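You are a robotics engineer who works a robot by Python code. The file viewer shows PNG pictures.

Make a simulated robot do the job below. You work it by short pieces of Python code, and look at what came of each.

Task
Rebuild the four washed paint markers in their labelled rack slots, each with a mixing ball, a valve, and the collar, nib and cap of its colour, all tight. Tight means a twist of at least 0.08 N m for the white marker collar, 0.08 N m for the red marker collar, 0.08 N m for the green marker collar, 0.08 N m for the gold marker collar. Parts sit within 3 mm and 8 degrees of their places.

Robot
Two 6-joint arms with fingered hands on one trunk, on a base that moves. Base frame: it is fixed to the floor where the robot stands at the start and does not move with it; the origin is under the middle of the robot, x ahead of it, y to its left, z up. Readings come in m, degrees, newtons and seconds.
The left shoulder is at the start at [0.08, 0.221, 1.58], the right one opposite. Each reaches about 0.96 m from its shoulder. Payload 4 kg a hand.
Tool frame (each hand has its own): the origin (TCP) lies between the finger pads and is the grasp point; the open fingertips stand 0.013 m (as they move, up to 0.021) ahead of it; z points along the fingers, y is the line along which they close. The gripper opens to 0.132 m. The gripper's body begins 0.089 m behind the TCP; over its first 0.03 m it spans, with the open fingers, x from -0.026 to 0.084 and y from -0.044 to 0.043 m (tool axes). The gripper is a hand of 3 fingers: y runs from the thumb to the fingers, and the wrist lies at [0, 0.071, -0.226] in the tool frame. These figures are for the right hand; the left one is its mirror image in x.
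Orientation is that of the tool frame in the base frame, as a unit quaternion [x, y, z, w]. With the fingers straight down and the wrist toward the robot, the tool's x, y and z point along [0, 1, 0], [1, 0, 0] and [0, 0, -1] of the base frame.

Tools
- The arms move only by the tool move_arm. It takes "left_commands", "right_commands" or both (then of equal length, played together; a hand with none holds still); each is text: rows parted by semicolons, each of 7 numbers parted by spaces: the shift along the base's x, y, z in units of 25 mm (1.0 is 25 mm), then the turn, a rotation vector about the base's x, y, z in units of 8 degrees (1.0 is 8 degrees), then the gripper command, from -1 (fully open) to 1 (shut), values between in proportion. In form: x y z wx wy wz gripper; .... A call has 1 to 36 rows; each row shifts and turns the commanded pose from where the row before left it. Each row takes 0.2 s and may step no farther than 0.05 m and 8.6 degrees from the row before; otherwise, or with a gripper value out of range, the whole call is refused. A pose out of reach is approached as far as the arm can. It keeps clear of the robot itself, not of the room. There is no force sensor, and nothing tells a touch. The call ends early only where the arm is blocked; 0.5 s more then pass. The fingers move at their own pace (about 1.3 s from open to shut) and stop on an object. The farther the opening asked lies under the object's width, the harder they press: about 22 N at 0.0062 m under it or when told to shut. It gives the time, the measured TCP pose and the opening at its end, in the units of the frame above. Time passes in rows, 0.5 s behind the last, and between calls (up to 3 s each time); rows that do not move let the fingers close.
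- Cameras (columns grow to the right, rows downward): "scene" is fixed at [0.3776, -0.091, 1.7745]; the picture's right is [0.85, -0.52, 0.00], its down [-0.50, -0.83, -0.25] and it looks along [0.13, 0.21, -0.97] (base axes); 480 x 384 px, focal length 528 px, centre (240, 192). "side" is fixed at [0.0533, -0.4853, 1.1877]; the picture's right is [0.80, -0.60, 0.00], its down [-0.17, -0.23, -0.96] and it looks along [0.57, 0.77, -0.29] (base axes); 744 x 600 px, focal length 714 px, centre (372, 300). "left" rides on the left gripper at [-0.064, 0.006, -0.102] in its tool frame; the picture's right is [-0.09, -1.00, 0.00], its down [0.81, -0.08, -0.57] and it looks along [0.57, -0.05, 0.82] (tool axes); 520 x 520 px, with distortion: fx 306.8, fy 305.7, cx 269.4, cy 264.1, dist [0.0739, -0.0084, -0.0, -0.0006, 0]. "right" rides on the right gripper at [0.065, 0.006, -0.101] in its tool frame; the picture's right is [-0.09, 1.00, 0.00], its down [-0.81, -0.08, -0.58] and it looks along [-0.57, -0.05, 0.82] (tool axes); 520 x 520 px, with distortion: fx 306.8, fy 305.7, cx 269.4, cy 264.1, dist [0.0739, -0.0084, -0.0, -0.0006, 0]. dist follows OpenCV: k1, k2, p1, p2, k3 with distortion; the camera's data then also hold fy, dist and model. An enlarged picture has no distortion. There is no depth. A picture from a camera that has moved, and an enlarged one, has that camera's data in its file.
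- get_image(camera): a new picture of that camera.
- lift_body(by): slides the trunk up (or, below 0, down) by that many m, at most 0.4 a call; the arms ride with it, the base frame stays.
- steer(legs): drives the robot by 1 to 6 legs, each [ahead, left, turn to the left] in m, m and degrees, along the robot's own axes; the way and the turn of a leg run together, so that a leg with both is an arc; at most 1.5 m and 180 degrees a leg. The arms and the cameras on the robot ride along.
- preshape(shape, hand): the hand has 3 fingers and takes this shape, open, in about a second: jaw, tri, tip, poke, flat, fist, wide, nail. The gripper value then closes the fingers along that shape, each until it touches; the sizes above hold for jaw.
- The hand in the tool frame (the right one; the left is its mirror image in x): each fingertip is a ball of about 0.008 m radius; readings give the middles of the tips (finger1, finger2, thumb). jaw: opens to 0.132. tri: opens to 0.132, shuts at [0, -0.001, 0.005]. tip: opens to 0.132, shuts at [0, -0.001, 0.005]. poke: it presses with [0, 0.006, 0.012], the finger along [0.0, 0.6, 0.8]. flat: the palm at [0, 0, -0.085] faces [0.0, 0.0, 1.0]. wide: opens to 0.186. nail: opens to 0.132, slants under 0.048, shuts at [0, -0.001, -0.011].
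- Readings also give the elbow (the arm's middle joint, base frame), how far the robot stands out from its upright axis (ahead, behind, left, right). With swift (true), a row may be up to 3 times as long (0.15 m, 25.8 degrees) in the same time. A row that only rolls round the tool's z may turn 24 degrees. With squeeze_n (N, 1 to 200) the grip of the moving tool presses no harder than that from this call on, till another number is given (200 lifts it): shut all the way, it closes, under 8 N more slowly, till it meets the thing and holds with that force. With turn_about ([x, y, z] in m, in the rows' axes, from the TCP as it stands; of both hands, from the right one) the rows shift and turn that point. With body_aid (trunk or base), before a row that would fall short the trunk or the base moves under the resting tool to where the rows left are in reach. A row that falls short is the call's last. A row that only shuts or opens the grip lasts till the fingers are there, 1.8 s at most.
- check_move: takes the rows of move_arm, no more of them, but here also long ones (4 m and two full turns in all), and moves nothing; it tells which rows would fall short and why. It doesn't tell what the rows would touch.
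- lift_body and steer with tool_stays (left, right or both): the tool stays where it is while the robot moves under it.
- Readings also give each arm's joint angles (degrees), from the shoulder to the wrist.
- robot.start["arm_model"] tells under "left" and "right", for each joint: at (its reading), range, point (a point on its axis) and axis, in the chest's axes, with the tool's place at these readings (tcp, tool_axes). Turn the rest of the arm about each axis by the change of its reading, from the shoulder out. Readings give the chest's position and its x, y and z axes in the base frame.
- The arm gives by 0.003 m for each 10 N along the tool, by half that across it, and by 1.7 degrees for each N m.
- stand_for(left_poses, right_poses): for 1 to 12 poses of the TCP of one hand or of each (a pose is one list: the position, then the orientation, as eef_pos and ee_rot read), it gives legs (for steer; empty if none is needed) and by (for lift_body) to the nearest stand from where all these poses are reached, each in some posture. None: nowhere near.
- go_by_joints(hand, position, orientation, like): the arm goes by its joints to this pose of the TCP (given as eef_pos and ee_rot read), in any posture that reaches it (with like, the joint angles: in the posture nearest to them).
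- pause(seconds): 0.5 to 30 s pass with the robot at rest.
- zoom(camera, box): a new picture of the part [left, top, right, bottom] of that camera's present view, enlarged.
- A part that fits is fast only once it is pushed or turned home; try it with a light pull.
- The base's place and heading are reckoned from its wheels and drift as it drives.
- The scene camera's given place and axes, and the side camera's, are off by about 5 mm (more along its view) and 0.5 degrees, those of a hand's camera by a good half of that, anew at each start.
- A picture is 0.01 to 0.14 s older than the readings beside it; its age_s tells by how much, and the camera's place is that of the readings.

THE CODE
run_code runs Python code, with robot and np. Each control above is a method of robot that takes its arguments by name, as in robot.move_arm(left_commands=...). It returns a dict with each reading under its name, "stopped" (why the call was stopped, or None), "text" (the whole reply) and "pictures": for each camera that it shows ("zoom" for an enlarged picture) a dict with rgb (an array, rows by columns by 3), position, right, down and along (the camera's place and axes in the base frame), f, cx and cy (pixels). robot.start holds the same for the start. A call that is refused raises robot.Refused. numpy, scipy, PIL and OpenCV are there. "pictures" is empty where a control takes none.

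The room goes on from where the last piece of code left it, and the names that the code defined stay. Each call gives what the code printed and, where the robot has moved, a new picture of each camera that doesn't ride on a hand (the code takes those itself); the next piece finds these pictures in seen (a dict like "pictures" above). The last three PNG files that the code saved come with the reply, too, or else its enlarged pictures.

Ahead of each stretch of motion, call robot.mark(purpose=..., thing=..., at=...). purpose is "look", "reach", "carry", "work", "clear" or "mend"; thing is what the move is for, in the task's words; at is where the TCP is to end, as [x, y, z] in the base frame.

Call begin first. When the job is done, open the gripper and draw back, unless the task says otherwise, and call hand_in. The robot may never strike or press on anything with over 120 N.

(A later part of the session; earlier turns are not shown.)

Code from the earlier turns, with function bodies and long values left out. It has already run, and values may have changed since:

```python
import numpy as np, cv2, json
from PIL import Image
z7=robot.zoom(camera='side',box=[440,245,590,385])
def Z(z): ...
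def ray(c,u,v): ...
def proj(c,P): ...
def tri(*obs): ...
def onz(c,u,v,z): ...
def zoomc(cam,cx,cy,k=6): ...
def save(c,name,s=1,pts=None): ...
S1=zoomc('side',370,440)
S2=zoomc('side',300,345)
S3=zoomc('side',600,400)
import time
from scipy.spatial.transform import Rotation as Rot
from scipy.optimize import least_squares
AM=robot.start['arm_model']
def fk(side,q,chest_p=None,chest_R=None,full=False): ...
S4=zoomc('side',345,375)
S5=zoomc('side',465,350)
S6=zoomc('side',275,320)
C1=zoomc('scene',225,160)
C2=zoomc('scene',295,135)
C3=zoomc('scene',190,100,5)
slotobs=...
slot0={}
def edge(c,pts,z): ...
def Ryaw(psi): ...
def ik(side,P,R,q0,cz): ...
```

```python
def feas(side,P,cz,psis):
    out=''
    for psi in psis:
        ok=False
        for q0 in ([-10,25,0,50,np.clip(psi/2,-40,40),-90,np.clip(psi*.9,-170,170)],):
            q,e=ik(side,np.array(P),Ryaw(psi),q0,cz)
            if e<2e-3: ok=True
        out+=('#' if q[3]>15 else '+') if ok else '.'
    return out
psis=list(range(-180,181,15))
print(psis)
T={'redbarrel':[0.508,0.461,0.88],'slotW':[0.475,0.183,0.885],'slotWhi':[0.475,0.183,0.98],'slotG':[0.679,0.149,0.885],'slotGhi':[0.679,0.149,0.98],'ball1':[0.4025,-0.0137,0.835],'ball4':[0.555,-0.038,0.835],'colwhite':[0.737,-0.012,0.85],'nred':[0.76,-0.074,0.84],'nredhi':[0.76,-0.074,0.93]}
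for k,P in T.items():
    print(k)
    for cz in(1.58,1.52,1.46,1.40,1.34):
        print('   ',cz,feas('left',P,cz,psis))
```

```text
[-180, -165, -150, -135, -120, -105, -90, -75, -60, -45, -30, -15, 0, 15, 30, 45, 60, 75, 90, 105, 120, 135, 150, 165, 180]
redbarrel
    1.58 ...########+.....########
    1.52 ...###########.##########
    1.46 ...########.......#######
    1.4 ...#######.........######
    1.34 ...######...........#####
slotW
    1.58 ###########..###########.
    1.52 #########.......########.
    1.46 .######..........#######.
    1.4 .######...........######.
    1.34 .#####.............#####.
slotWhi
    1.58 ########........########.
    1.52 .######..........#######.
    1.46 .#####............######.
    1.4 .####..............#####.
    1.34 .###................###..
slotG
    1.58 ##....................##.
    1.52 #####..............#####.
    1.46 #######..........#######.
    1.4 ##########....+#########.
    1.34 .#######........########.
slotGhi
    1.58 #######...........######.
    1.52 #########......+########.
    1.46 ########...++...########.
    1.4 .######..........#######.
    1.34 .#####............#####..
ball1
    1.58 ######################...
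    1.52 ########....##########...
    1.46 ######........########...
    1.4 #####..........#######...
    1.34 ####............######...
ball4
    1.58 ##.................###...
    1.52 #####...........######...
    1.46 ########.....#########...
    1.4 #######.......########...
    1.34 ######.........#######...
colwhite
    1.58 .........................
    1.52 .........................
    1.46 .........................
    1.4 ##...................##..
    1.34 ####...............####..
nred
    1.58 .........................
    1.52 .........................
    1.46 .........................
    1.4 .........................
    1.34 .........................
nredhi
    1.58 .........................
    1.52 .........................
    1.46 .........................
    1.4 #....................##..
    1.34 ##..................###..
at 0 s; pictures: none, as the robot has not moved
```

```python
import itertools
# fast analytic-ish feasibility through warm started IK
def feas2(r,h,psis):
    out={}
    P=np.array([0.08+r,0.221,1.58-h])
    for sg in(1,-1):
        q=[0,25,0,50,0,-100,0]
        q=[0,10,0,70,sg*30,-60,sg*130]
        for psi in sorted([p for p in psis if p*sg>=0],key=lambda p:-abs(p)):
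            q2,e=ik('left',P,Ryaw(psi),[0,15,0,60,sg*35*np.sin(np.radians(abs(psi)))**.5,-80,psi*.93],1.58)
            out[psi]=('#' if q2[3]>15 else '+') if e<2e-3 else '.'
    return ''.join(out[p] for p in psis)
ps=list(range(0,181,15))
t=time.time()
print('h    ',*['r=%.2f        '%r for r in np.arange(.25,.71,.05)])
for h in np.arange(.40,.80,.04):
    print('%.2f '%h,*[feas2(r,h,ps)+' ' for r in np.arange(.25,.71,.05)])
print(time.time()-t)
sd=robot.start['pictures']['side'];sc=robot.start['pictures']['scene']
print('table',onz(sd,357,557,.811),onz(sd,187,335,.811),onz(sd,743,452,.811),onz(sc,222,321,.811))
for z in(.2,.3,.4):print('base',z,onz(sc,150,275,z),onz(sc,208,375,z),onz(sc,110,272,z),onz(sc,172,300,z))
```

```text
h     r=0.25         r=0.30         r=0.35         r=0.40         r=0.45         r=0.50         r=0.55         r=0.60         r=0.65         r=0.70        
0.40  ........#....  ........####.  ........####.  ........####.  .......#####.  .......#####.  ......######.  ......######.  ....########.  .......#####. 
0.44  ........####.  .......#####.  .......#####.  .......#####.  .......#####.  ......######.  ......######.  .....#######.  ....########.  .......#####. 
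0.48  .......#####.  .......#####.  .......#####.  .......#####.  ......######.  ......######.  .....#######.  ....########.  .....#######.  ........####. 
0.52  ......######.  ......######.  ......######.  ......######.  ......######.  .....#######.  .....#######.  ...#########.  ......######.  .........###. 
0.56  ......######.  ......######.  ......######.  .....#######.  .....#######.  .....#######.  ....########.  ....########.  .......#####.  ..........+#. 
0.60  .....#######.  .....#######.  .....#######.  .....#######.  ....########.  ....########.  ..##########.  ......######.  .........###.  ............. 
0.64  ....########.  ....########.  ....########.  ....########.  ...#########.  ############.  ....########.  .......#####.  ..........##.  ............. 
0.68  ....########.  ...#########.  ...#########.  ..##########.  ############.  ...#########.  ......######.  .........###.  .............  ............. 
0.72  ..##########.  .###########.  ############.  ############.  ############.  .....#######.  ........####.  .............  .............  ............. 
0.76  ############.  ############.  ############.  ############.  .....#######.  ........####.  ...........#.  .............  .............  ............. 
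91.5919144153595
table [ 0.3454 -0.0699  0.811 ] [0.4497 0.5379 0.811 ] [ 0.7802 -0.1712  0.811 ] [ 0.3559 -0.0653  0.811 ]
base 0.2 [0.228  0.1756 0.2   ] [ 0.232  -0.1557  0.2   ] [0.131  0.2452 0.2   ] [0.2478 0.0785 0.2   ]
base 0.3 [0.2375 0.1587 0.3   ] [ 0.2413 -0.1516  0.3   ] [0.1467 0.2238 0.3   ] [0.256  0.0677 0.3   ]
base 0.4 [0.247  0.1418 0.4   ] [ 0.2505 -0.1475  0.4   ] [0.1624 0.2025 0.4   ] [0.2643 0.057  0.4   ]
at 0 s; pictures: none, as the robot has not moved
```

```python
L0=robot.get_image(camera='left')['pictures']['left']
L0a=zoomc('left',450,60,4);L0b=zoomc('left',450,265,4);L0c=zoomc('left',70,225,4)
print({k:v for k,v in L0a.items() if k!='rgb'})
print('tumbler top',tri((sd,565,211),(sc,421,13)),'blue top',tri((Z(z7),372,63),(sc,356.5,87)))
print('blue foot top corner',onz(S5,637,302,.8445),onz(S5,637,316,.8427))
```

```text
{'position': array([0.6837, 0.1573, 1.1406]), 'right': array([-0.8749, -0.0925, -0.4753]), 'down': array([-0.3416,  0.8137,  0.4703]), 'along': array([ 0.3432,  0.5738, -0.7436]), 'f': 1286.0, 'cx': -460.7, 'cy': 1055.7, 'age_s': 0.045}
tumbler top (array([0.8913, 0.1782, 1.0112]), [np.float64(0.002200247370960155), np.float64(0.0022002473709601257)]) blue top (array([0.746 , 0.1374, 0.9674]), [np.float64(0.001666317487652282), np.float64(0.0016663174876522168)])
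blue foot top corner [0.7391 0.1298 0.8445] [0.7361 0.1269 0.8427]
at 0 s; pictures: 023_zoom.png, 024_zoom.png, 025_zoom.png
```

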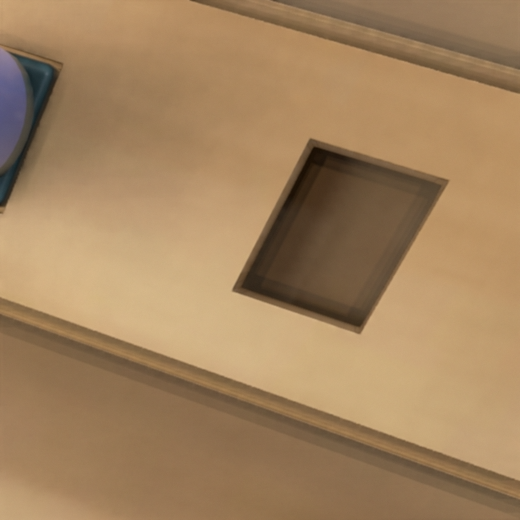

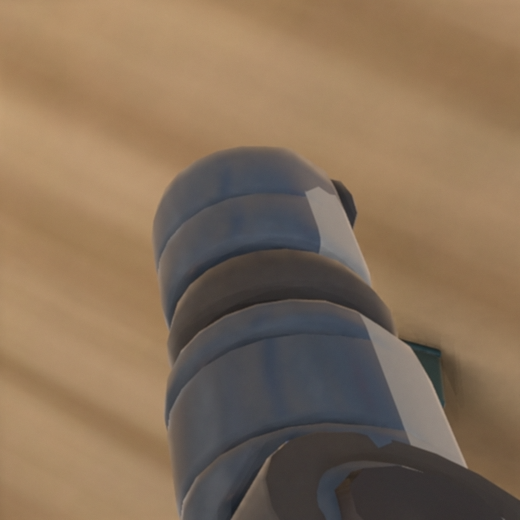

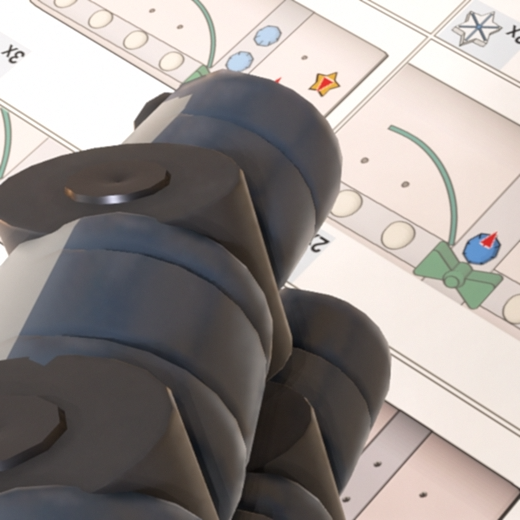

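```python
class St: pass
st=St()
st.last=robot.start
st.p=np.array(robot.start['left_eef_pos']);st.R=Rot.from_quat(robot.start['left_ee_rot']).as_matrix();st.w=0.132
st.log=[]
def yaw_of(R): return np.degrees(np.arctan2(R[1,1]-R[0,0],R[0,1]+R[1,0]))
def tilt_of(R): return np.degrees(R[:2,2])
def gcmd(w): return float(np.clip(1-w/0.066,-1,1))
def plan(wps,p0=None,R0=None,w0=None,ease=True,wmax=8.0):
    """wps: dicts p, psi|R, w, v (m per row on the leg to it), r (corner radius at it)"""
    P=[st.p if p0 is None else np.array(p0)];Rs=[st.R if R0 is None else R0];W=[st.w if w0 is None else w0];V=[0];RR=[0]
    for a in wps:
        P.append(np.array(a.get('p',P[-1]),float));Rs.append(a['R'] if 'R' in a else Ryaw(a['psi']) if 'psi' in a else Rs[-1])
        W.append(a.get('w',W[-1]));V.append(a.get('v',0.04));RR.append(a.get('r',0.0))
    n=len(P)-1;M=200
    us=np.linspace(0,n,n*M+1);L=[np.linalg.norm(P[i+1]-P[i]) for i in range(n)]
    def lin(u):
        i=min(int(u),n-1);return P[i]+(u-i)*(P[i+1]-P[i])
    pts=np.array([lin(u) for u in us])
    for k in range(1,n):
        if RR[k]>0 and L[k-1]>1e-6 and L[k]>1e-6:
            a=min(RR[k]/L[k-1],0.5 if k>1 and RR[k-1]>0 else 0.95);b=min(RR[k]/L[k],0.5 if k<n-1 and RR[k+1]>0 else 0.95)
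            A,B=lin(k-a),lin(k+b)
            for j,u in enumerate(us):
                if k-a<=u<=k+b:
                    s=0.5*(u-k+a)/a if u<=k else 0.5+0.5*(u-k)/b
                    pts[j]=(1-s)**2*A+2*s*(1-s)*P[k]+s*s*B
    rv=[Rot.from_matrix(Rs[i+1]@Rs[i].T).as_rotvec() for i in range(n)]
    seg=np.minimum(us[:-1].astype(int)+0,n-1);seg=np.minimum(((us[:-1]+us[1:])/2).astype(int),n-1)
    ds=np.linalg.norm(np.diff(pts,axis=0),axis=1)
    dth=np.array([np.degrees(np.linalg.norm(rv[i]))/M for i in seg])
    dw=np.array([abs(W[i+1]-W[i])/M for i in seg])
    dt=np.maximum.reduce([ds/np.array([V[i+1] for i in seg]),dth/wmax,dw/0.022])+1e-9
    T=np.r_[0,np.cumsum(dt)];tot=T[-1]
    if ease and tot>2.5:
        N=int(np.ceil(tot+1));sp=np.ones(N);sp[0]=.55;sp[-1]=.45
    else:
        N=max(1,int(np.ceil(tot-1e-6)));sp=np.ones(N)
    ts=np.cumsum(sp)/sp.sum()*tot
    out=[]
    for t in ts:
        u=np.interp(t,T,us);i=min(int(u),n-1);f=u-i
        out.append((np.array([np.interp(u,us,pts[:,k]) for k in range(3)]),Rot.from_rotvec(rv[i]*f).as_matrix()@Rs[i],W[i]+f*(W[i+1]-W[i])))
    return out
def rows_of(poses,p0=None,R0=None):
    p=st.p if p0 is None else np.array(p0);R=st.R if R0 is None else R0;rows=[]
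    for q,Q,w in poses:
        d=(q-p)/0.025;r=np.degrees(Rot.from_matrix(Q@R.T).as_rotvec())/8
        rows.append(' '.join('%.5f'%x for x in (*d,*r,gcmd(w))));p,R=q,Q
    return rows
def meas(r=None):
    r=st.last if r is None else r
    return np.array(r['left_eef_pos']),Rot.from_quat(r['left_ee_rot']).as_matrix()
def report(r):
    p,R=meas(r)
    print('t',r['clock'],'stopped',r['stopped'],'pos',p,'err mm',np.round((p-st.p)*1e3,1),'yaw %.2f'%yaw_of(R),'rot err',np.round(np.degrees(Rot.from_matrix(R@st.R.T).as_rotvec()),2),'w',r['left_gripper_width'],'chest',r['chest position'],'q',r['left_joint angles'])
def play(poses,**kw):
    for k in range(0,len(poses),36):
        ch=poses[k:k+36]
        r=robot.move_arm(left_commands='; '.join(rows_of(ch)),**kw)
        st.p,st.R,st.w=ch[-1];st.last=r;st.log.append((st.p.copy(),st.R.copy(),st.w,{k:v for k,v in r.items() if k!='pictures'}))
        report(r)
        if r['stopped']: print(r['text']);break
    return r
def go(wps,**kw): return play(plan(wps),**kw)
def chk(poses,p0=None,R0=None):
    r=robot.check_move(left_commands='; '.join(rows_of(poses)));print(r['text'])
B0={'gold':np.array([0.5838,0.342]),'green':np.array([0.4743,0.2823]),'white':np.array([0.4958,0.3542]),'red':np.array([0.5081,0.461])}
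ps=plan([dict(p=[0.60,0.33,0.99],psi=-110,w=0.06,r=0.04),dict(p=[0.5838,0.342,0.945])])
print(len(ps));chk(ps)
for psi in(-110,-125,-140):
    pp=[(np.array([0.5838,0.342,0.945]),Ryaw(psi),.06),(np.array([0.5838,0.342,0.875]),Ryaw(psi),.06),(np.array([0.5838,0.342,0.92]),Ryaw(psi),.06),(np.array([0.6793,0.149,0.92]),Ryaw(psi-13.5),.06),(np.array([0.6793,0.149,0.885]),Ryaw(psi-13.5),.06)]
    print(psi);chk(pp)
```

```text
17
every row is in reach
left fingertips at the last pose, as now bent (base frame): [[0.547, 0.277, 0.941], [0.57, 0.268, 0.941], [0.609, 0.413, 0.942]]
-110
left hand would fall short: row 5 (row 5: the arm is stretched; short by 0.032 m and 0.0 degrees; the last pose is in reach with the trunk moved by -0.15 m; with body_aid the robot looks for a place from which the rows are in reach)
left fingertips at the last pose, as now bent (base frame): [[0.628, 0.094, 0.881], [0.648, 0.081, 0.881], [0.72, 0.212, 0.882]]
-125
left hand would fall short: row 5 (row 5: the arm is stretched; short by 0.011 m and 0.0 degrees; the last pose is in reach with the trunk moved by -0.1 m; with body_aid the robot looks for a place from which the rows are in reach)
left fingertips at the last pose, as now bent (base frame): [[0.615, 0.109, 0.881], [0.631, 0.091, 0.881], [0.735, 0.199, 0.882]]
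-140
every row is in reach
left fingertips at the last pose, as now bent (base frame): [[0.607, 0.127, 0.881], [0.618, 0.106, 0.881], [0.746, 0.183, 0.882]]
at 0 s; pictures: scene, side
```

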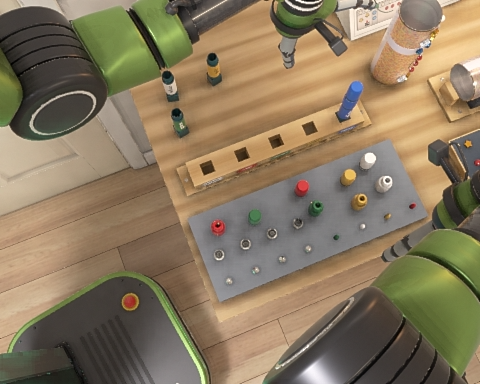

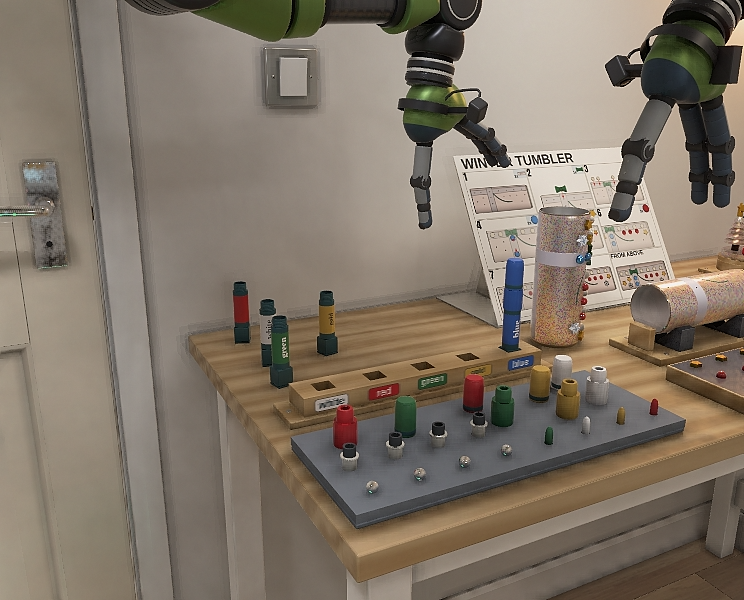

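```python
robot.mark(purpose='reach',thing='gold marker barrel',at=[0.584,0.342,0.875])
r=go([dict(p=[0.5838,0.342,1.03],psi=-126.5,w=0.06)])
print(r['text'])
L1=robot.get_image(camera='left')['pictures']['left'];save(L1,'l.png',1.5)
print({k:v for k,v in L1.items() if k!='rgb'})
```

```text
t 5.0 stopped None pos [0.5821 0.3413 1.0291] err mm [-1.7 -0.7 -0.9] yaw -126.62 rot err [-0.14 -0.07 -0.12] w 0.06 chest [0.0053, 0.0003, 1.5797] q [8.0, 12.3, 0.0, 90.0, -28.4, -73.6, -133.4]
clock: 5.0
left_eef_pos: [0.5821, 0.3413, 1.0291]
left_ee_rot: [0.949, -0.314, 0.001, 0.001]
left_gripper_width: 0.06
left_shape: jaw
left_fingertips: [[-0.0118, 0.038, 0.0051], [0.0123, 0.0377, 0.005], [-0.0003, -0.039, 0.0041]]
left_joint angles: [8.0, 12.3, 0.0, 90.0, -28.4, -73.6, -133.4]
left_elbow: [0.1954, 0.2383, 1.2215]
right_eef_pos: [0.6731, -0.1147, 1.0819]
right_ee_rot: [0.707, 0.707, -0.001, -0.001]
right_gripper_width: 0.1318
right_shape: jaw
right_fingertips: [[0.0131, 0.0741, 0.0053], [-0.012, 0.0735, 0.005], [-0.0003, -0.0746, 0.0037]]
right_joint angles: [-9.1, 61.1, 0.0, 14.2, 6.4, -114.8, 9.7]
right_elbow: [0.4214, -0.1618, 1.4311]
left joints allow a turn about the tool's z of: [30.0, -70.0]
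trunk travel left (down, up): [-0.832, 0.008]
robot x, y, heading: [0.0012, 0.0034, -0.3]
stands out: [0.803, 0.29, 0.407, 0.302]
chest position: [0.0053, 0.0003, 1.5797]
chest axes: [[1.0, 0.0, -0.0034], [0.0, 1.0, -0.0005], [0.0034, 0.0005, 1.0]]
{'position': array([0.5257, 0.3762, 1.1308]), 'right': array([0.5184, 0.8551, 0.0004]), 'down': array([ 0.6979, -0.4234,  0.5777]), 'along': array([ 0.4941, -0.2992, -0.8163]), 'f': 306.8, 'cx': 269.4, 'cy': 264.1, 'fy': 305.7, 'dist': array([ 0.0739, -0.0084, -0.    , -0.0006,  0.    ]), 'model': 'radial', 'age_s': 0.033}
at 5 s; pictures: scene, side, l.png
```

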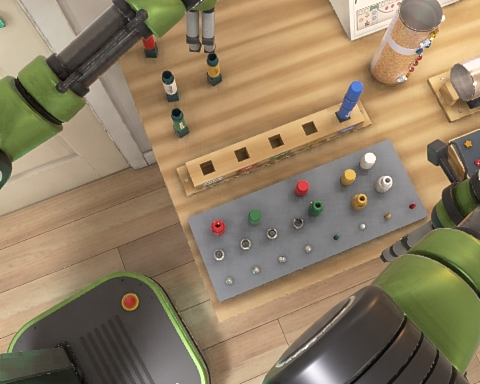

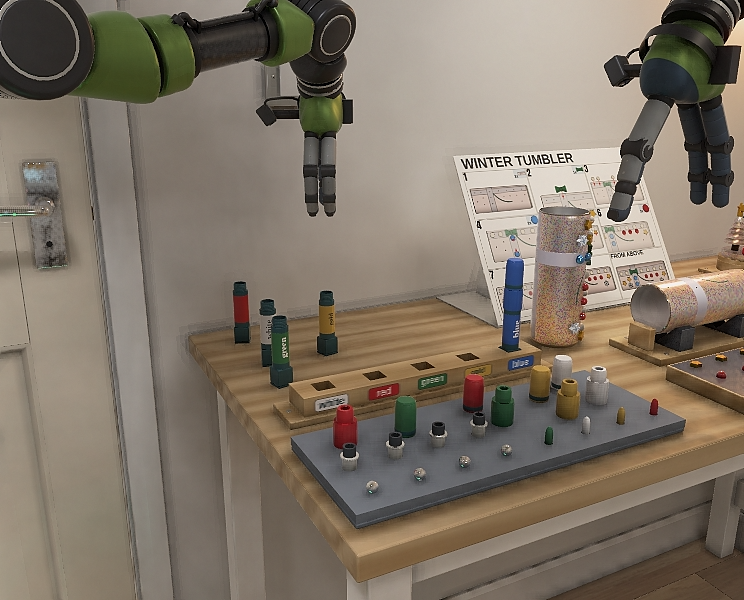

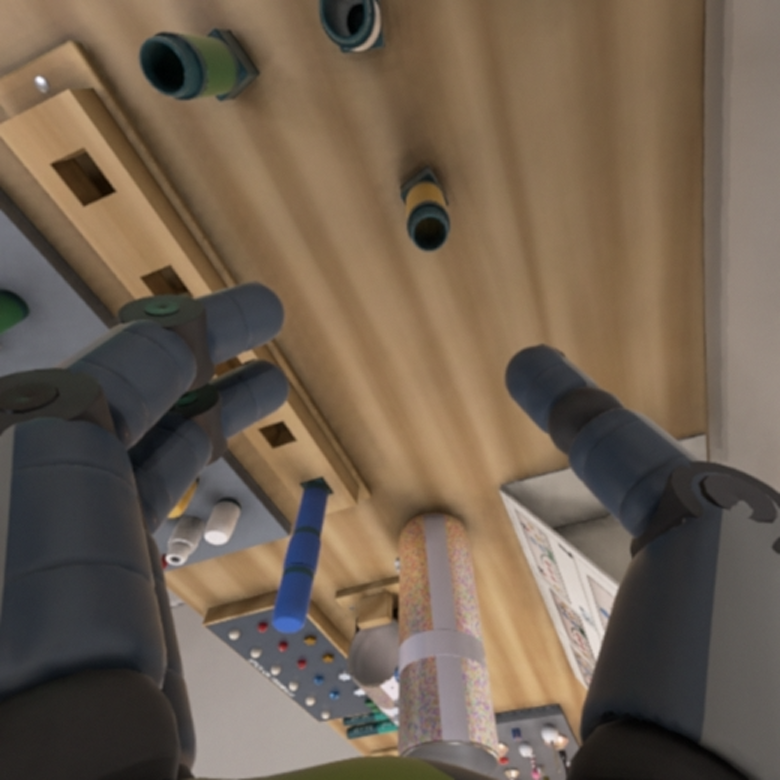

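```python
def zoomP(cam,P,k=6,ref=None):
    c=ref if ref is not None else {'side':sd,'scene':sc}.get(cam) or robot.get_image(camera=cam)['pictures'][cam]
    u,v=proj(cal(c,cam),P)[0];z=zoomc(cam,u,v,k);z['name']=cam;z['tcp']=meas();return z
CAL={'side':np.zeros(6),'scene':np.zeros(6),'left':np.zeros(6),'right':np.zeros(6)}
def cal(c,name=None,d=None):
    name=name or c['name'];d=CAL[name] if d is None else d
    A=np.stack([c['right'],c['down'],c['along']],1);u,s,vt=np.linalg.svd(A);A=u@vt
    o=dict(c);o['position']=c['position']+A@d[:3];A2=A@Rot.from_rotvec(d[3:]).as_matrix()
    o['right'],o['down'],o['along']=A2.T;return o
def tips(r=None):
    r=st.last if r is None else r;p,R=meas(r);return p+np.array(r['left_fingertips'])@R.T
def montage(ims,name,cols=3,size=None):
    ims=[i['rgb'] if isinstance(i,dict) else i for i in ims]
    h=max(i.shape[0] for i in ims);w=max(i.shape[1] for i in ims);rows=-(-len(ims)//cols)
    M=np.zeros((rows*h,min(cols,len(ims))*w,3),np.uint8)
    for k,i in enumerate(ims): M[(k//cols)*h:(k//cols)*h+i.shape[0],(k%cols)*w:(k%cols)*w+i.shape[1]]=i
    Image.fromarray(M).save(name)
def draw(c,curves,col=(255,0,255),im=None,dots=True):
    im=np.ascontiguousarray(c['rgb']).copy() if im is None else im
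    for P in curves:
        for u,v in proj(cal(c),P):
            if abs(u)<5e3 and abs(v)<5e3: cv2.circle(im,(int(round((u-.5)*16)),int(round((v-.5)*16))),12,col,-1,cv2.LINE_AA,4)
    return im
def circ(c,r,n=36,a0=0,a1=360,R=np.eye(3)):
    a=np.radians(np.linspace(a0,a1,n,endpoint=(a1-a0<360)));return np.array(c)+(np.stack([r*np.cos(a),r*np.sin(a),0*a],1))@R.T
def sphere_outline(cam,c,r,n=36):
    d=c-cal(cam)['position'];D=np.linalg.norm(d);d/=D;e1=np.cross(d,[0.3,0.2,1]);e1/=np.linalg.norm(e1);e2=np.cross(d,e1)
    return circ(c-d*r*r/D,r*np.sqrt(1-(r/D)**2),n,R=np.stack([e1,e2,d],1))
def square(c,a,ang,n=8):
    R=Rot.from_euler('z',ang,degrees=True).as_matrix();K=np.array([[-1,1,0],[1,1,0],[1,-1,0],[-1,-1,0]])*a/2@R.T+c
    return np.concatenate([np.linspace(K[i],K[(i+1)%4],n+2)[1:-1] for i in range(4)])
tp=tips()
V1={'gold':zoomP('left',[*B0['gold'],.88],6,L1),'green':zoomP('left',[*B0['green'],.885],5,L1),'sw':zoomP('left',slot0['white'],6,L1),'sg':zoomP('left',slot0['gold'],6,L1),
'f':zoomP('left',tp[:2].mean(0),4,L1),'t':zoomP('left',tp[2],6,L1),'sf':zoomP('side',tp.mean(0),6),'cf':zoomP('scene',tp.mean(0),6),'cred':zoomP('scene',[*B0['red'],.85],6)}
montage([draw(V1['gold'],[circ([*B0['gold'],.9034],.0097)]),draw(V1['green'],[circ([*B0['green'],.9034],.0097)]),draw(V1['sw'],[square(slot0['white'],.0236,-9.5)]),draw(V1['sg'],[square(slot0['gold'],.0236,-9.5)])],'a.png',2)
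montage([draw(V1[k],[sphere_outline(V1[k],t,.008) for t in tp]) for k in('f','t')],'b.png',2)
montage([draw(V1[k],[sphere_outline(V1[k],t,.008) for t in tp]) for k in('sf','cf')],'c.png',2)
```

```text
at 5 s; pictures: a.png, b.png, c.png
```

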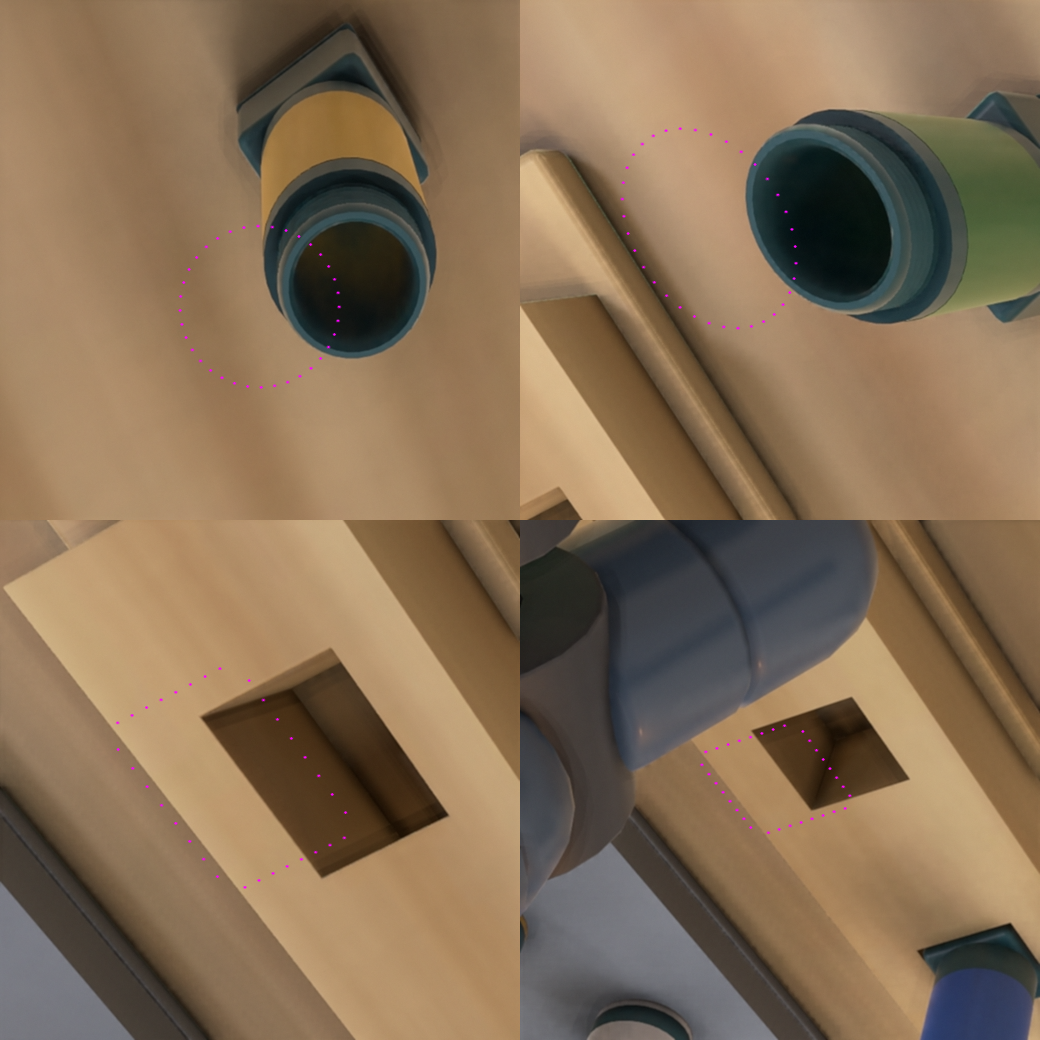

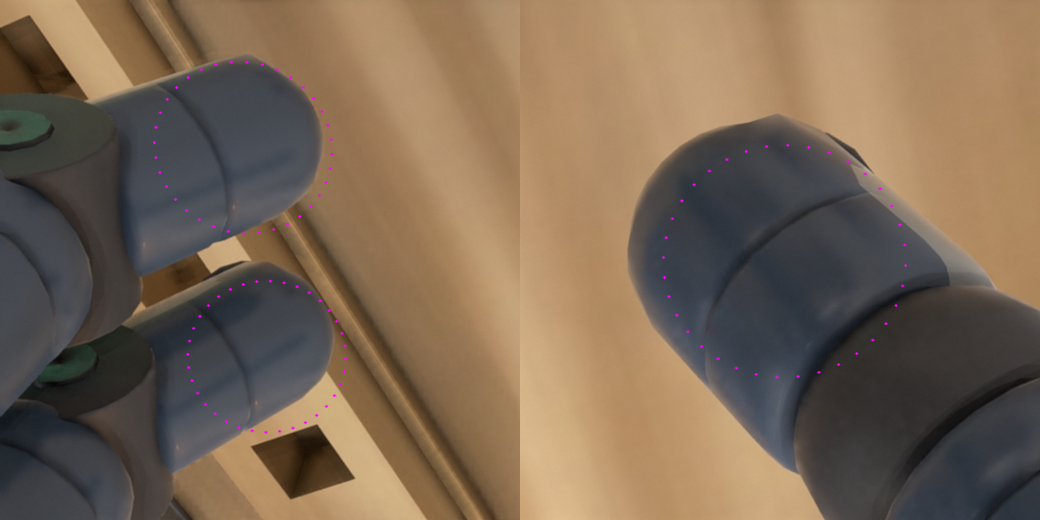

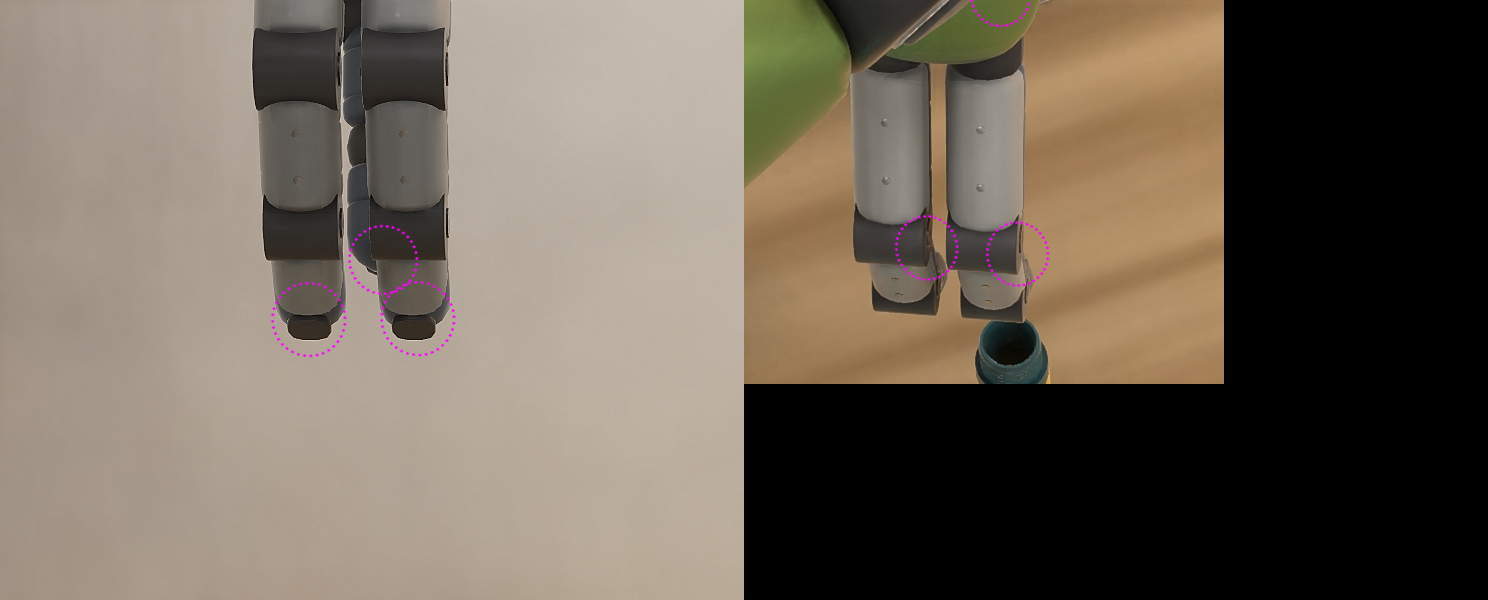

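```python
from scipy.ndimage import gaussian_filter, map_coordinates
def grads(c,sig=1.2):
    key='_g%.1f'%sig
    if key not in c:
        im=np.sqrt(c['rgb'].astype(np.float32)/255)*255
        c[key]=(np.stack([gaussian_filter(im[...,k],sig,order=(0,1)) for k in range(3)]),np.stack([gaussian_filter(im[...,k],sig,order=(1,0)) for k in range(3)]))
    return c[key]
def gnorm(c,uv,n,sig=1.2):
    gx,gy=grads(c,sig);co=[uv[...,1]-.5,uv[...,0]-.5]
    return np.sqrt(sum((map_coordinates(gx[k],co,order=1,cval=0)*n[...,0]+map_coordinates(gy[k],co,order=1,cval=0)*n[...,1])**2 for k in range(3)))
def curve_uvn(cc,curves):
    U=[];N=[]
    for P in curves:
        uv=proj(cc,P);t=np.gradient(uv,axis=0);t/=np.linalg.norm(t,axis=1)[:,None]+1e-12
        U.append(uv);N.append(np.stack([-t[:,1],t[:,0]],1))
    return np.concatenate(U),np.concatenate(N)
def edge_off(c,uv,n,w=4,sig=1.2):
    s=np.arange(-w,w+.01,.25);g=gnorm(c,uv[:,None]+s[None,:,None]*n[:,None],np.repeat(n[:,None],len(s),1),sig)
    gw=g*np.exp(-.5*(s/(w*1.0))**2);i=gw.argmax(1)
    for _ in range(8):
        ar=np.arange(len(i));i=np.where(g[ar,np.minimum(i+1,len(s)-1)]>g[ar,i],i+1,np.where(g[ar,np.maximum(i-1,0)]>g[ar,i],i-1,i))
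    gm=g[np.arange(len(i)),i];ok=(i>0)&(i<len(s)-1)&(gm>0.8)
    return s[i],ok,gm
def fit2d(c,curves,centre,init=None,search=10,w=4,scale=True,cap=6):
    cc=cal(c);uv,n=curve_uvn(cc,curves);c0=proj(cc,centre)[0]
    sh=np.zeros(2) if init is None else np.array(init)-c0
    if search>0:
        stp=1 if search<=15 else 2
        g=np.arange(-search,search+1,stp);G=np.stack(np.meshgrid(g,g),-1).reshape(-1,2)
        sc_=np.minimum(gnorm(c,uv[None]+sh+G[:,None],np.repeat(n[None],len(G),0),1.8),cap).sum(1);sh=sh+G[sc_.argmax()]
    k=1.0
    for it in range(4):
        p=c0+sh+(uv-c0)*k;d,ok,gm=edge_off(c,p,n,w)
        A=np.c_[n,((uv-c0)*n).sum(1)] if scale else n
        wt=ok*np.minimum(gm,cap)/cap
        x=np.zeros(A.shape[1])
        for _ in range(6):
            ww=wt/(1+((d-A@x)/0.8)**2);x=np.linalg.solve(A.T@(A*ww[:,None])+1e-6*np.eye(A.shape[1]),A.T@(ww*d))
        sh=sh+x[:2]
        if scale:k+=x[2]
    res=(d-A@x)[ok]
    return c0+sh,k,float(np.median(abs(res))),float((abs(res)<1).sum()/len(d)),c0+sh+(uv-c0)*k
def sq4(c,a,ang,n=14):
    P=square(c,a,ang,n);return [P[i*n:(i+1)*n] for i in range(4)]
def dots(im,uv,col=(255,0,255)):
    im=np.ascontiguousarray(im).copy()
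    for u,v in uv:
        if abs(u)<5e3 and abs(v)<5e3: cv2.circle(im,(int(round((u-.5)*16)),int(round((v-.5)*16))),11,col,-1,cv2.LINE_AA,4)
    return im
def crop(im,c,s=130,k=1):
    u,v=int(c[0]),int(c[1]);P=np.pad(im,((s+400,s+400),(s+400,s+400),(0,0)));u=np.clip(u,-399,im.shape[1]+399);v=np.clip(v,-399,im.shape[0]+399)
    o=P[v+400:v+400+2*s,u+400:u+400+2*s]
    return o if k==1 else cv2.resize(o,None,fx=k,fy=k,interpolation=cv2.INTER_CUBIC)
for z in(S1,S2,S3,S4,S5,S6):z['name']='side'
for z in(C1,C2,C3):z['name']='scene'
L0a['name']='left';L0a['tcp']=meas(robot.start)
OBS=[]  # (camera dict, landmark, uv, pose id)
ims=[]
def obs(c,name,P,curves,pid,init=None,search=10,show=True,w=4):
    uv,k,res,fr,pts=fit2d(c,curves,P,init,search,w)
    print(name,c['name'],pid,np.round(uv,1),'scale %.3f res %.2f frac %.2f'%(k,res,fr))
    if show: ims.append(crop(dots(c['rgb'],pts),uv,130))
    if fr>.5: OBS.append(({k:v for k,v in c.items() if k!='rgb' and k[0]!='_'},name,uv,pid))
    return uv
for k,(a,pa,b,pb) in slotobs.items():
    for c in(a,b): obs(c,'slot_'+k,slot0[k],sq4(slot0[k],.0236,-9.5),None)
obs(L0a,'slot_gold',slot0['gold'],sq4(slot0['gold'],.0236,-9.5),0,init=(338,236))
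obs(V1['sw'],'slot_white',slot0['white'],sq4(slot0['white'],.0236,-9.5),1,init=(326,245))
obs(V1['sg'],'slot_gold',slot0['gold'],sq4(slot0['gold'],.0236,-9.5),1,init=(311,234))
def btop(k): return np.array([*B0[k],.9034])
obs(V1['gold'],'b_gold',btop('gold'),[circ(btop('gold'),.0077,60)],1,init=(357,284),search=3)
obs(V1['green'],'b_green',btop('green'),[circ(btop('green'),.0077,60)],1,init=(305,219),search=3)
for k in B0: obs(S6,'b_'+k,btop(k),[circ(btop(k),.0077,60)],None,search=3,w=2)
C4=zoomP('scene',btop('gold')+[0,0,-.02])
for k,c in(('white',C3),('green',C3),('gold',C4)): obs(c,'b_'+k,btop(k),[circ(btop(k),.0077,60)],None,search=4,w=2)
montage(ims,'a.png',5);ims=[]
save(V1['cred'],'b.png',1.5)
```

```text
slot_white side None [241.3 364.6] scale 1.012 res 0.25 frac 1.00
slot_white scene None [135.1 238.8] scale 0.998 res 0.22 frac 1.00
slot_red side None [549.9 303.2] scale 1.011 res 0.24 frac 1.00
slot_red scene None [342.2 158.8] scale 0.998 res 0.23 frac 1.00
slot_green side None [118.3 395.9] scale 1.012 res 0.23 frac 1.00
slot_green scene None [126.5 230. ] scale 1.000 res 0.23 frac 1.00
slot_gold side None [388.5 342.2] scale 1.011 res 0.24 frac 1.00
slot_gold scene None [328.2 152. ] scale 1.002 res 0.19 frac 1.00
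slot_gold left 0 [329.2 242.4] scale 0.989 res 0.53 frac 0.45
slot_white left 1 [326.1 246.6] scale 0.980 res 0.49 frac 0.75
slot_gold left 1 [311.3 235.2] scale 0.990 res 0.26 frac 1.00
b_gold left 1 [353.4 288.4] scale 1.021 res 0.48 frac 0.72
b_green left 1 [302.7 223.5] scale 1.021 res 0.65 frac 0.72
b_gold side None [680.1 133. ] scale 1.074 res 0.25 frac 0.90
b_green side None [396.6 284.7] scale 1.092 res 0.31 frac 0.90
b_white side None [325.  185.4] scale 1.080 res 0.26 frac 0.88
b_red side None [160.6  77.3] scale 1.066 res 0.25 frac 1.00
b_white scene None [124.3  65.2] scale 1.075 res 0.30 frac 0.90
b_green scene None [171.5 254.5] scale 1.065 res 0.25 frac 0.93
b_gold scene None [237.1 157.7] scale 0.933 res 0.41 frac 0.63
at 5 s; pictures: a.png, b.png
```

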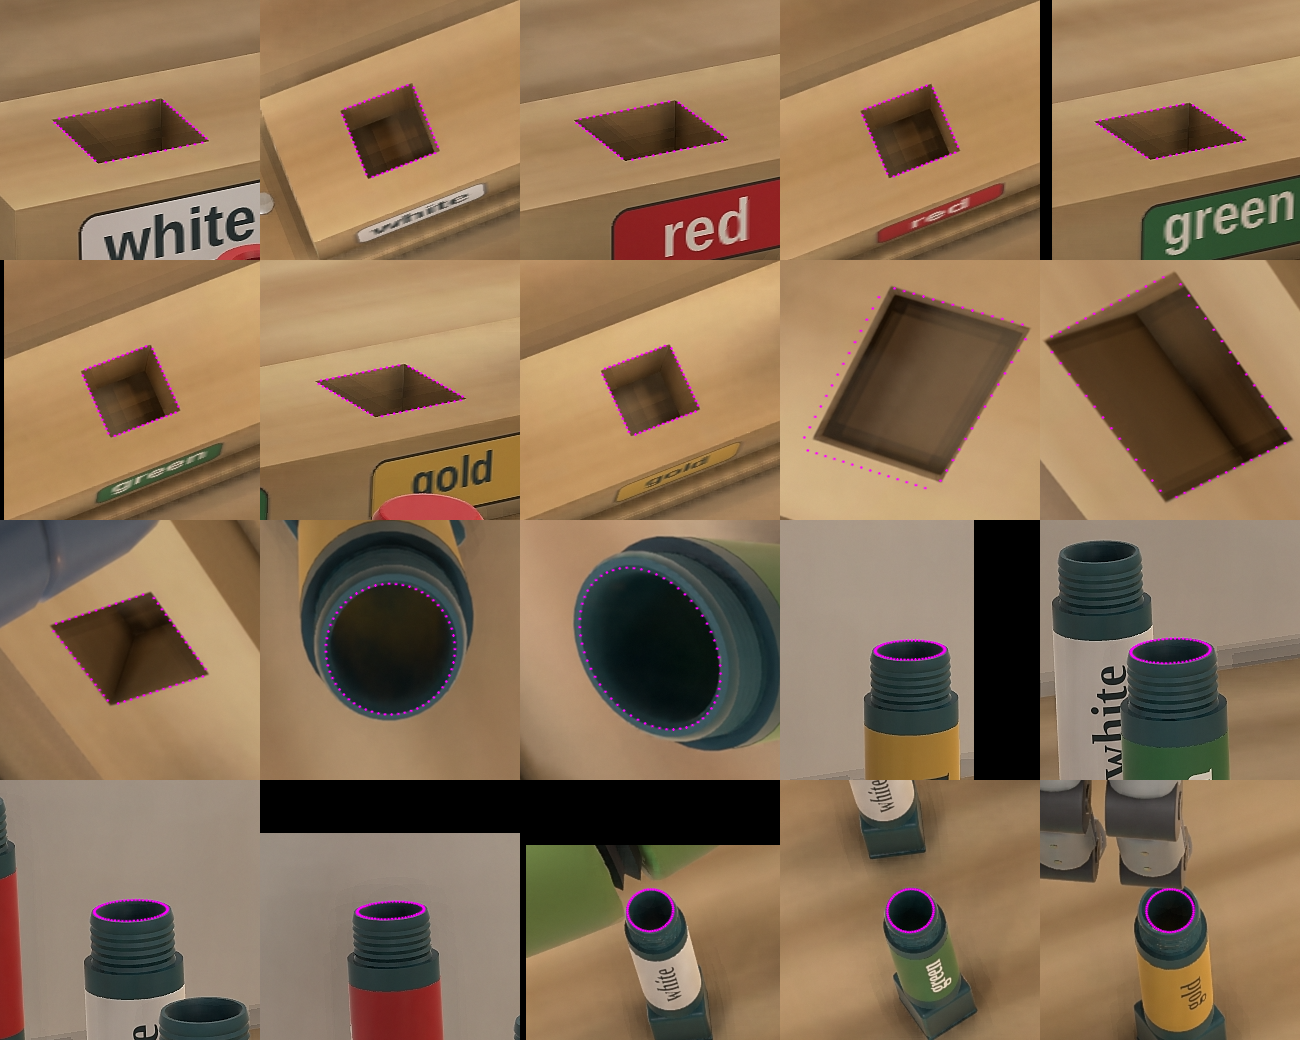

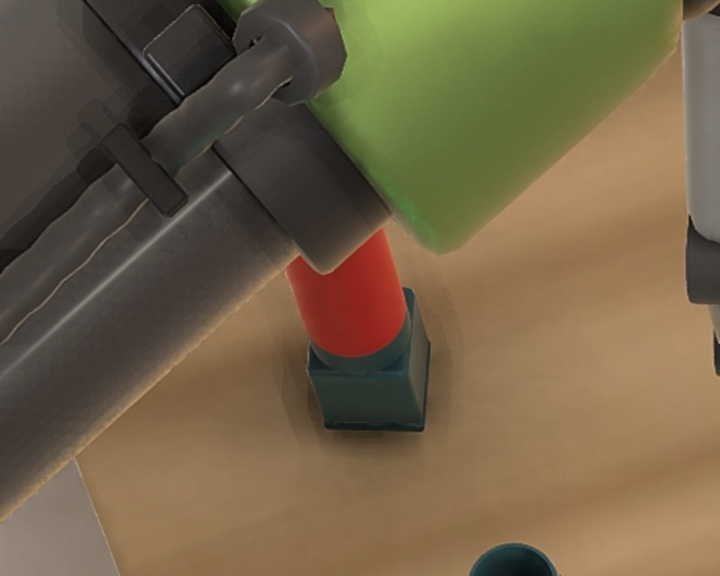

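```python
def slim(c): return {k:v for k,v in c.items() if k!='rgb' and k[0]!='_'}
OBS=[o for o in OBS if not (o[1]=='b_gold' and o[0]['name']=='scene') and not(o[1][0]=='b' and o[0]['name']=='left')]
def add(c,name,uv,pid=None): OBS.append((slim(c),name,np.array(uv,float),pid))
add(V1['gold'],'b_gold',(356,285),1);add(V1['green'],'b_green',(304,220),1)
for i,uv in enumerate([(360,333.5),(233,291),(311,138),(449,180)]): add(L0a,'corner_gold_%d'%i,uv,0)
r=robot.lift_body(by=-0.09);st.last=r;st.p=st.p+[0,0,-0.09];report(r)
L2=robot.get_image(camera='left')['pictures']['left'];save(L2,'l.png',1.5)
```

```text
t 6.7 stopped None pos [0.5813 0.342  0.9401] err mm [-2.5  0.   0.1] yaw -126.62 rot err [-0.25 -0.04 -0.12] w 0.06 chest [0.0046, 0.0014, 1.4882] q [8.0, 12.5, 0.0, 90.3, -28.3, -74.1, -133.8]
at 7 s; pictures: scene, side, l.png
```

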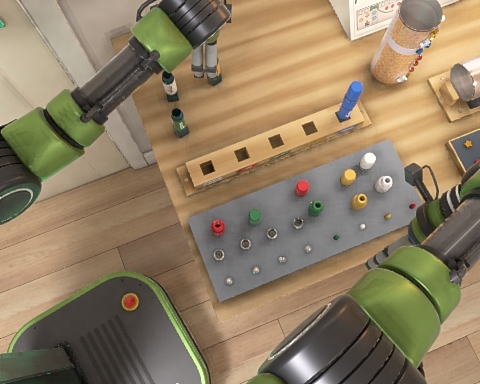

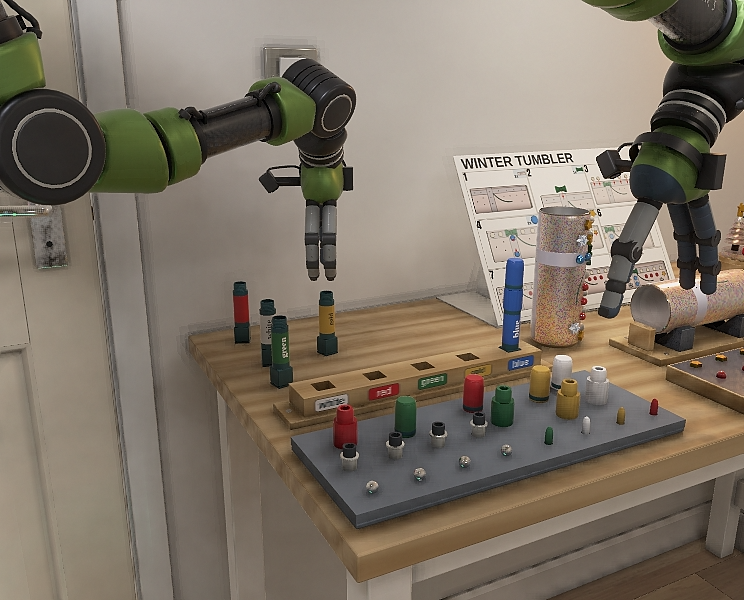

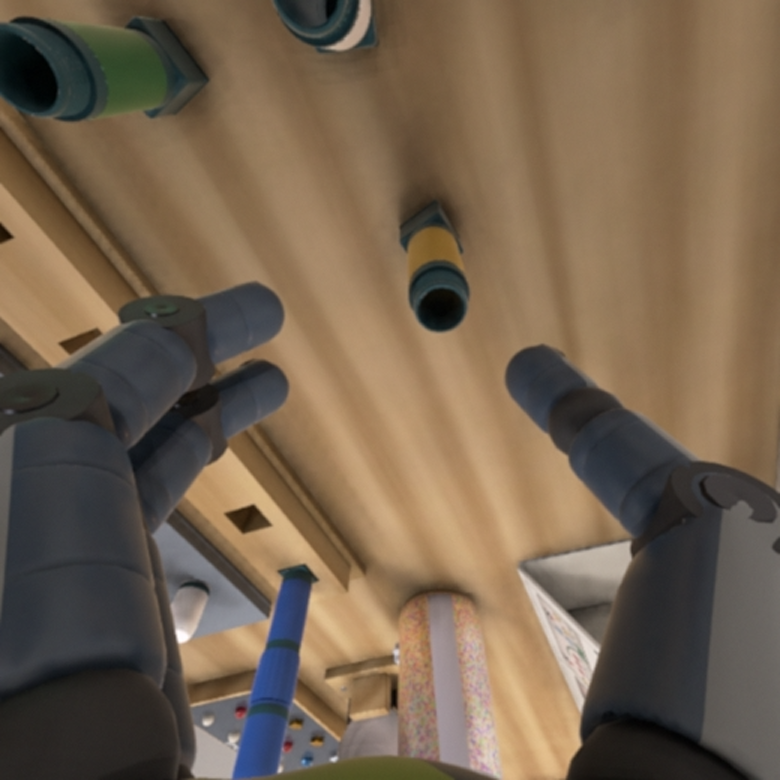

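```python
def zoomU(cam,u,v,k=6):
    z=zoomc(cam,u,v,k);z['name']=cam;z['tcp']=meas();return z
tp=tips()
V2={'gold':zoomU('left',290,180,5),'sg':zoomU('left',168,350,6),'gfoot':zoomU('left',105,46,5),'f':zoomU('left',165,230,4),'t':zoomU('left',360,255,6),'sf':zoomU('side',323,280,6),'cf':zoomU('scene',207,65,6)}
montage([V2['gold'],V2['sg'],V2['gfoot'],draw(V2['f'],[sphere_outline(V2['f'],t,.008) for t in tp])],'a.png',2)
montage([draw(V2[k],[sphere_outline(V2[k],t,.008) for t in tp]) for k in('sf','cf')],'c.png',2)
print(st.last['left_fingertips'])
```

```text
[[-0.0118, 0.038, 0.0051], [0.0123, 0.0377, 0.005], [-0.0003, -0.039, 0.0041]]
at 7 s; pictures: a.png, c.png
```

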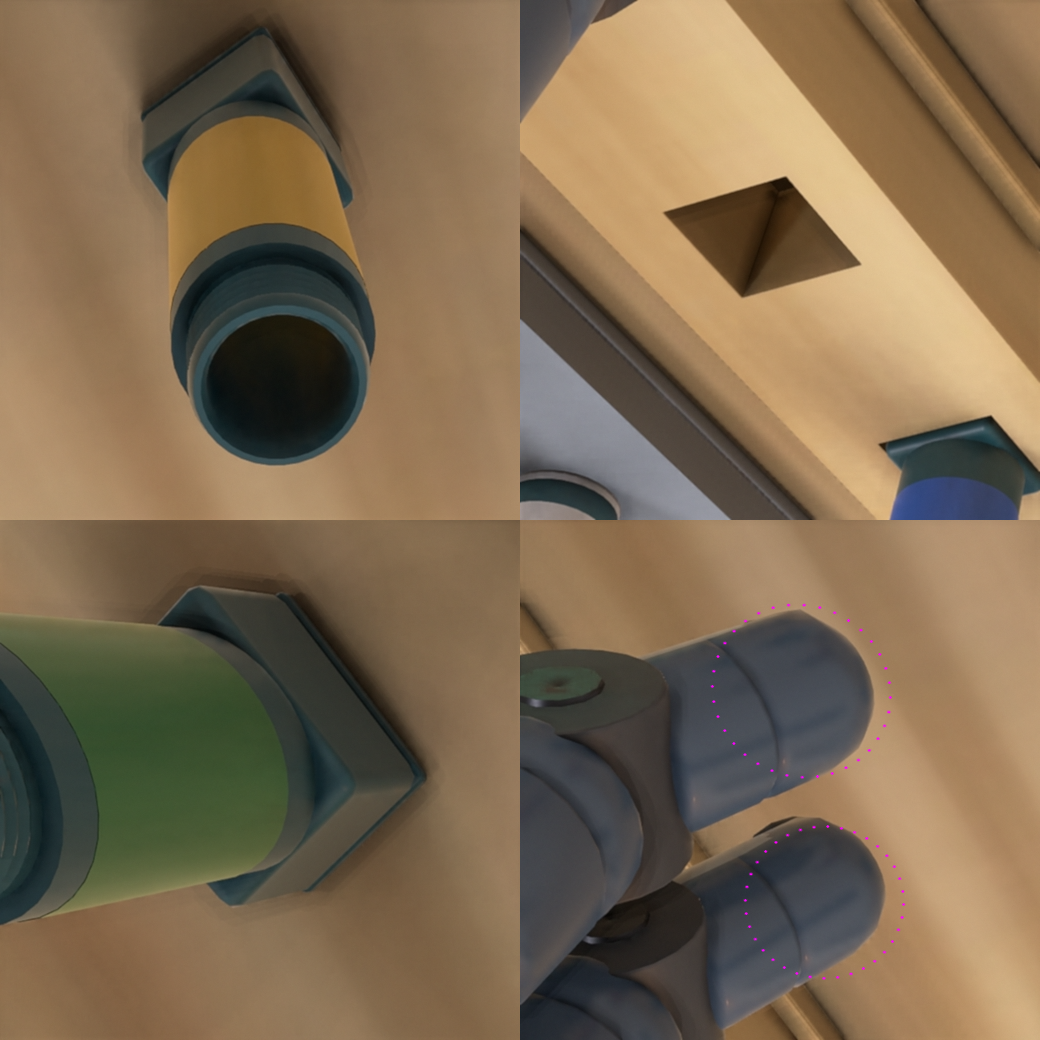

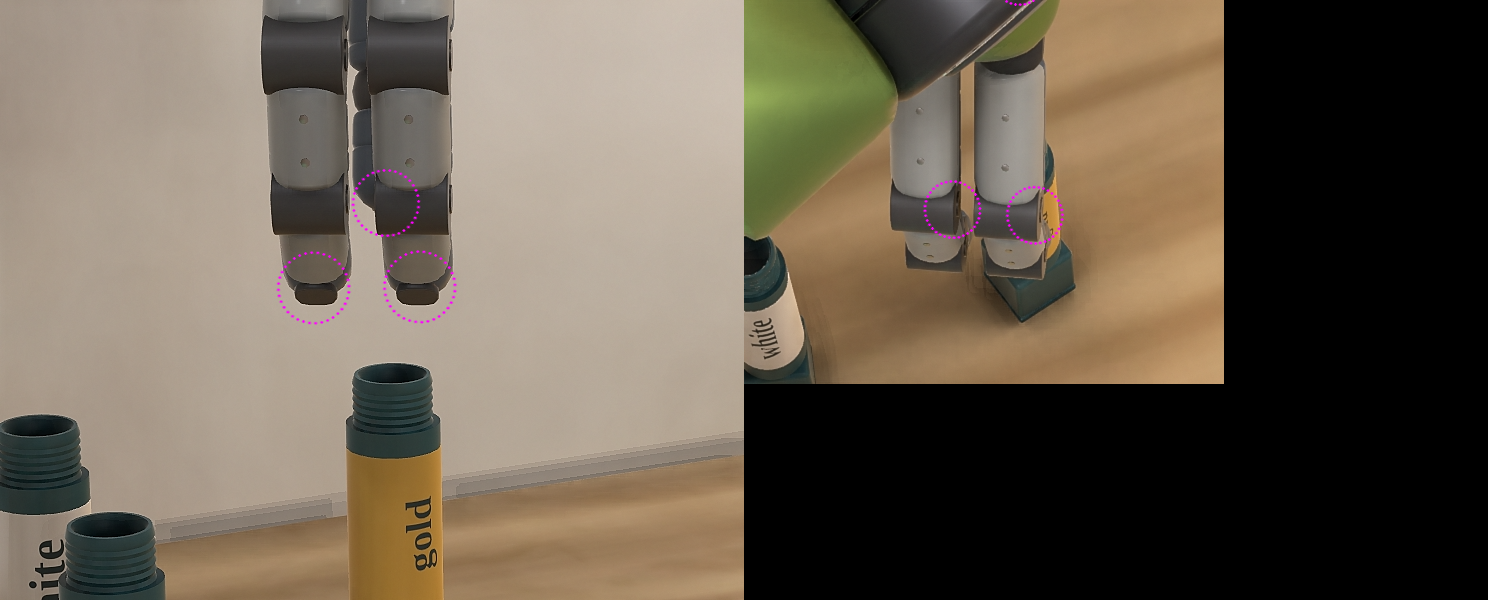

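```python
for c in(L0a,V1['gold'],V2['gold']):
    p,R=c['tcp'];A=np.stack([c['right'],c['down'],c['along']],1)
    print(R.T@(c['position']-p),(R.T@A).T.ravel(), c['age_s'])
x=robot.get_image(camera='left');print(x['text'][:600]);print([k for k in x])
x=robot.check_move(left_commands='0 0 0 0 0 0 0.09091');print(x['text']);print([k for k in x])
```

```text
[-0.0632  0.0051 -0.1009] [-0.0925 -0.9957 -0.0026  0.8137 -0.0742 -0.5765  0.5738 -0.0555  0.8171] 0.045
[-0.0658  0.0058 -0.1019] [-0.0939 -0.9955 -0.0019  0.8142 -0.0757 -0.5757  0.573  -0.0556  0.8177] 0.033
[-0.0645  0.0064 -0.1024] [-0.0922 -0.9959 -0.0023  0.8153 -0.0742 -0.5743  0.5717 -0.0548  0.8186] 0.034
taken
['stopped', 'text', 'taken', 'pictures']
every row is in reach
left fingertips at the last pose, as now bent (base frame): [[0.55, 0.319, 0.935], [0.569, 0.304, 0.935], [0.605, 0.373, 0.936]]
['stopped', 'text', 'every row is in reach', 'left fingertips at the last pose, as now bent (base frame)', 'pictures']
at 7 s; pictures: scene, side
```

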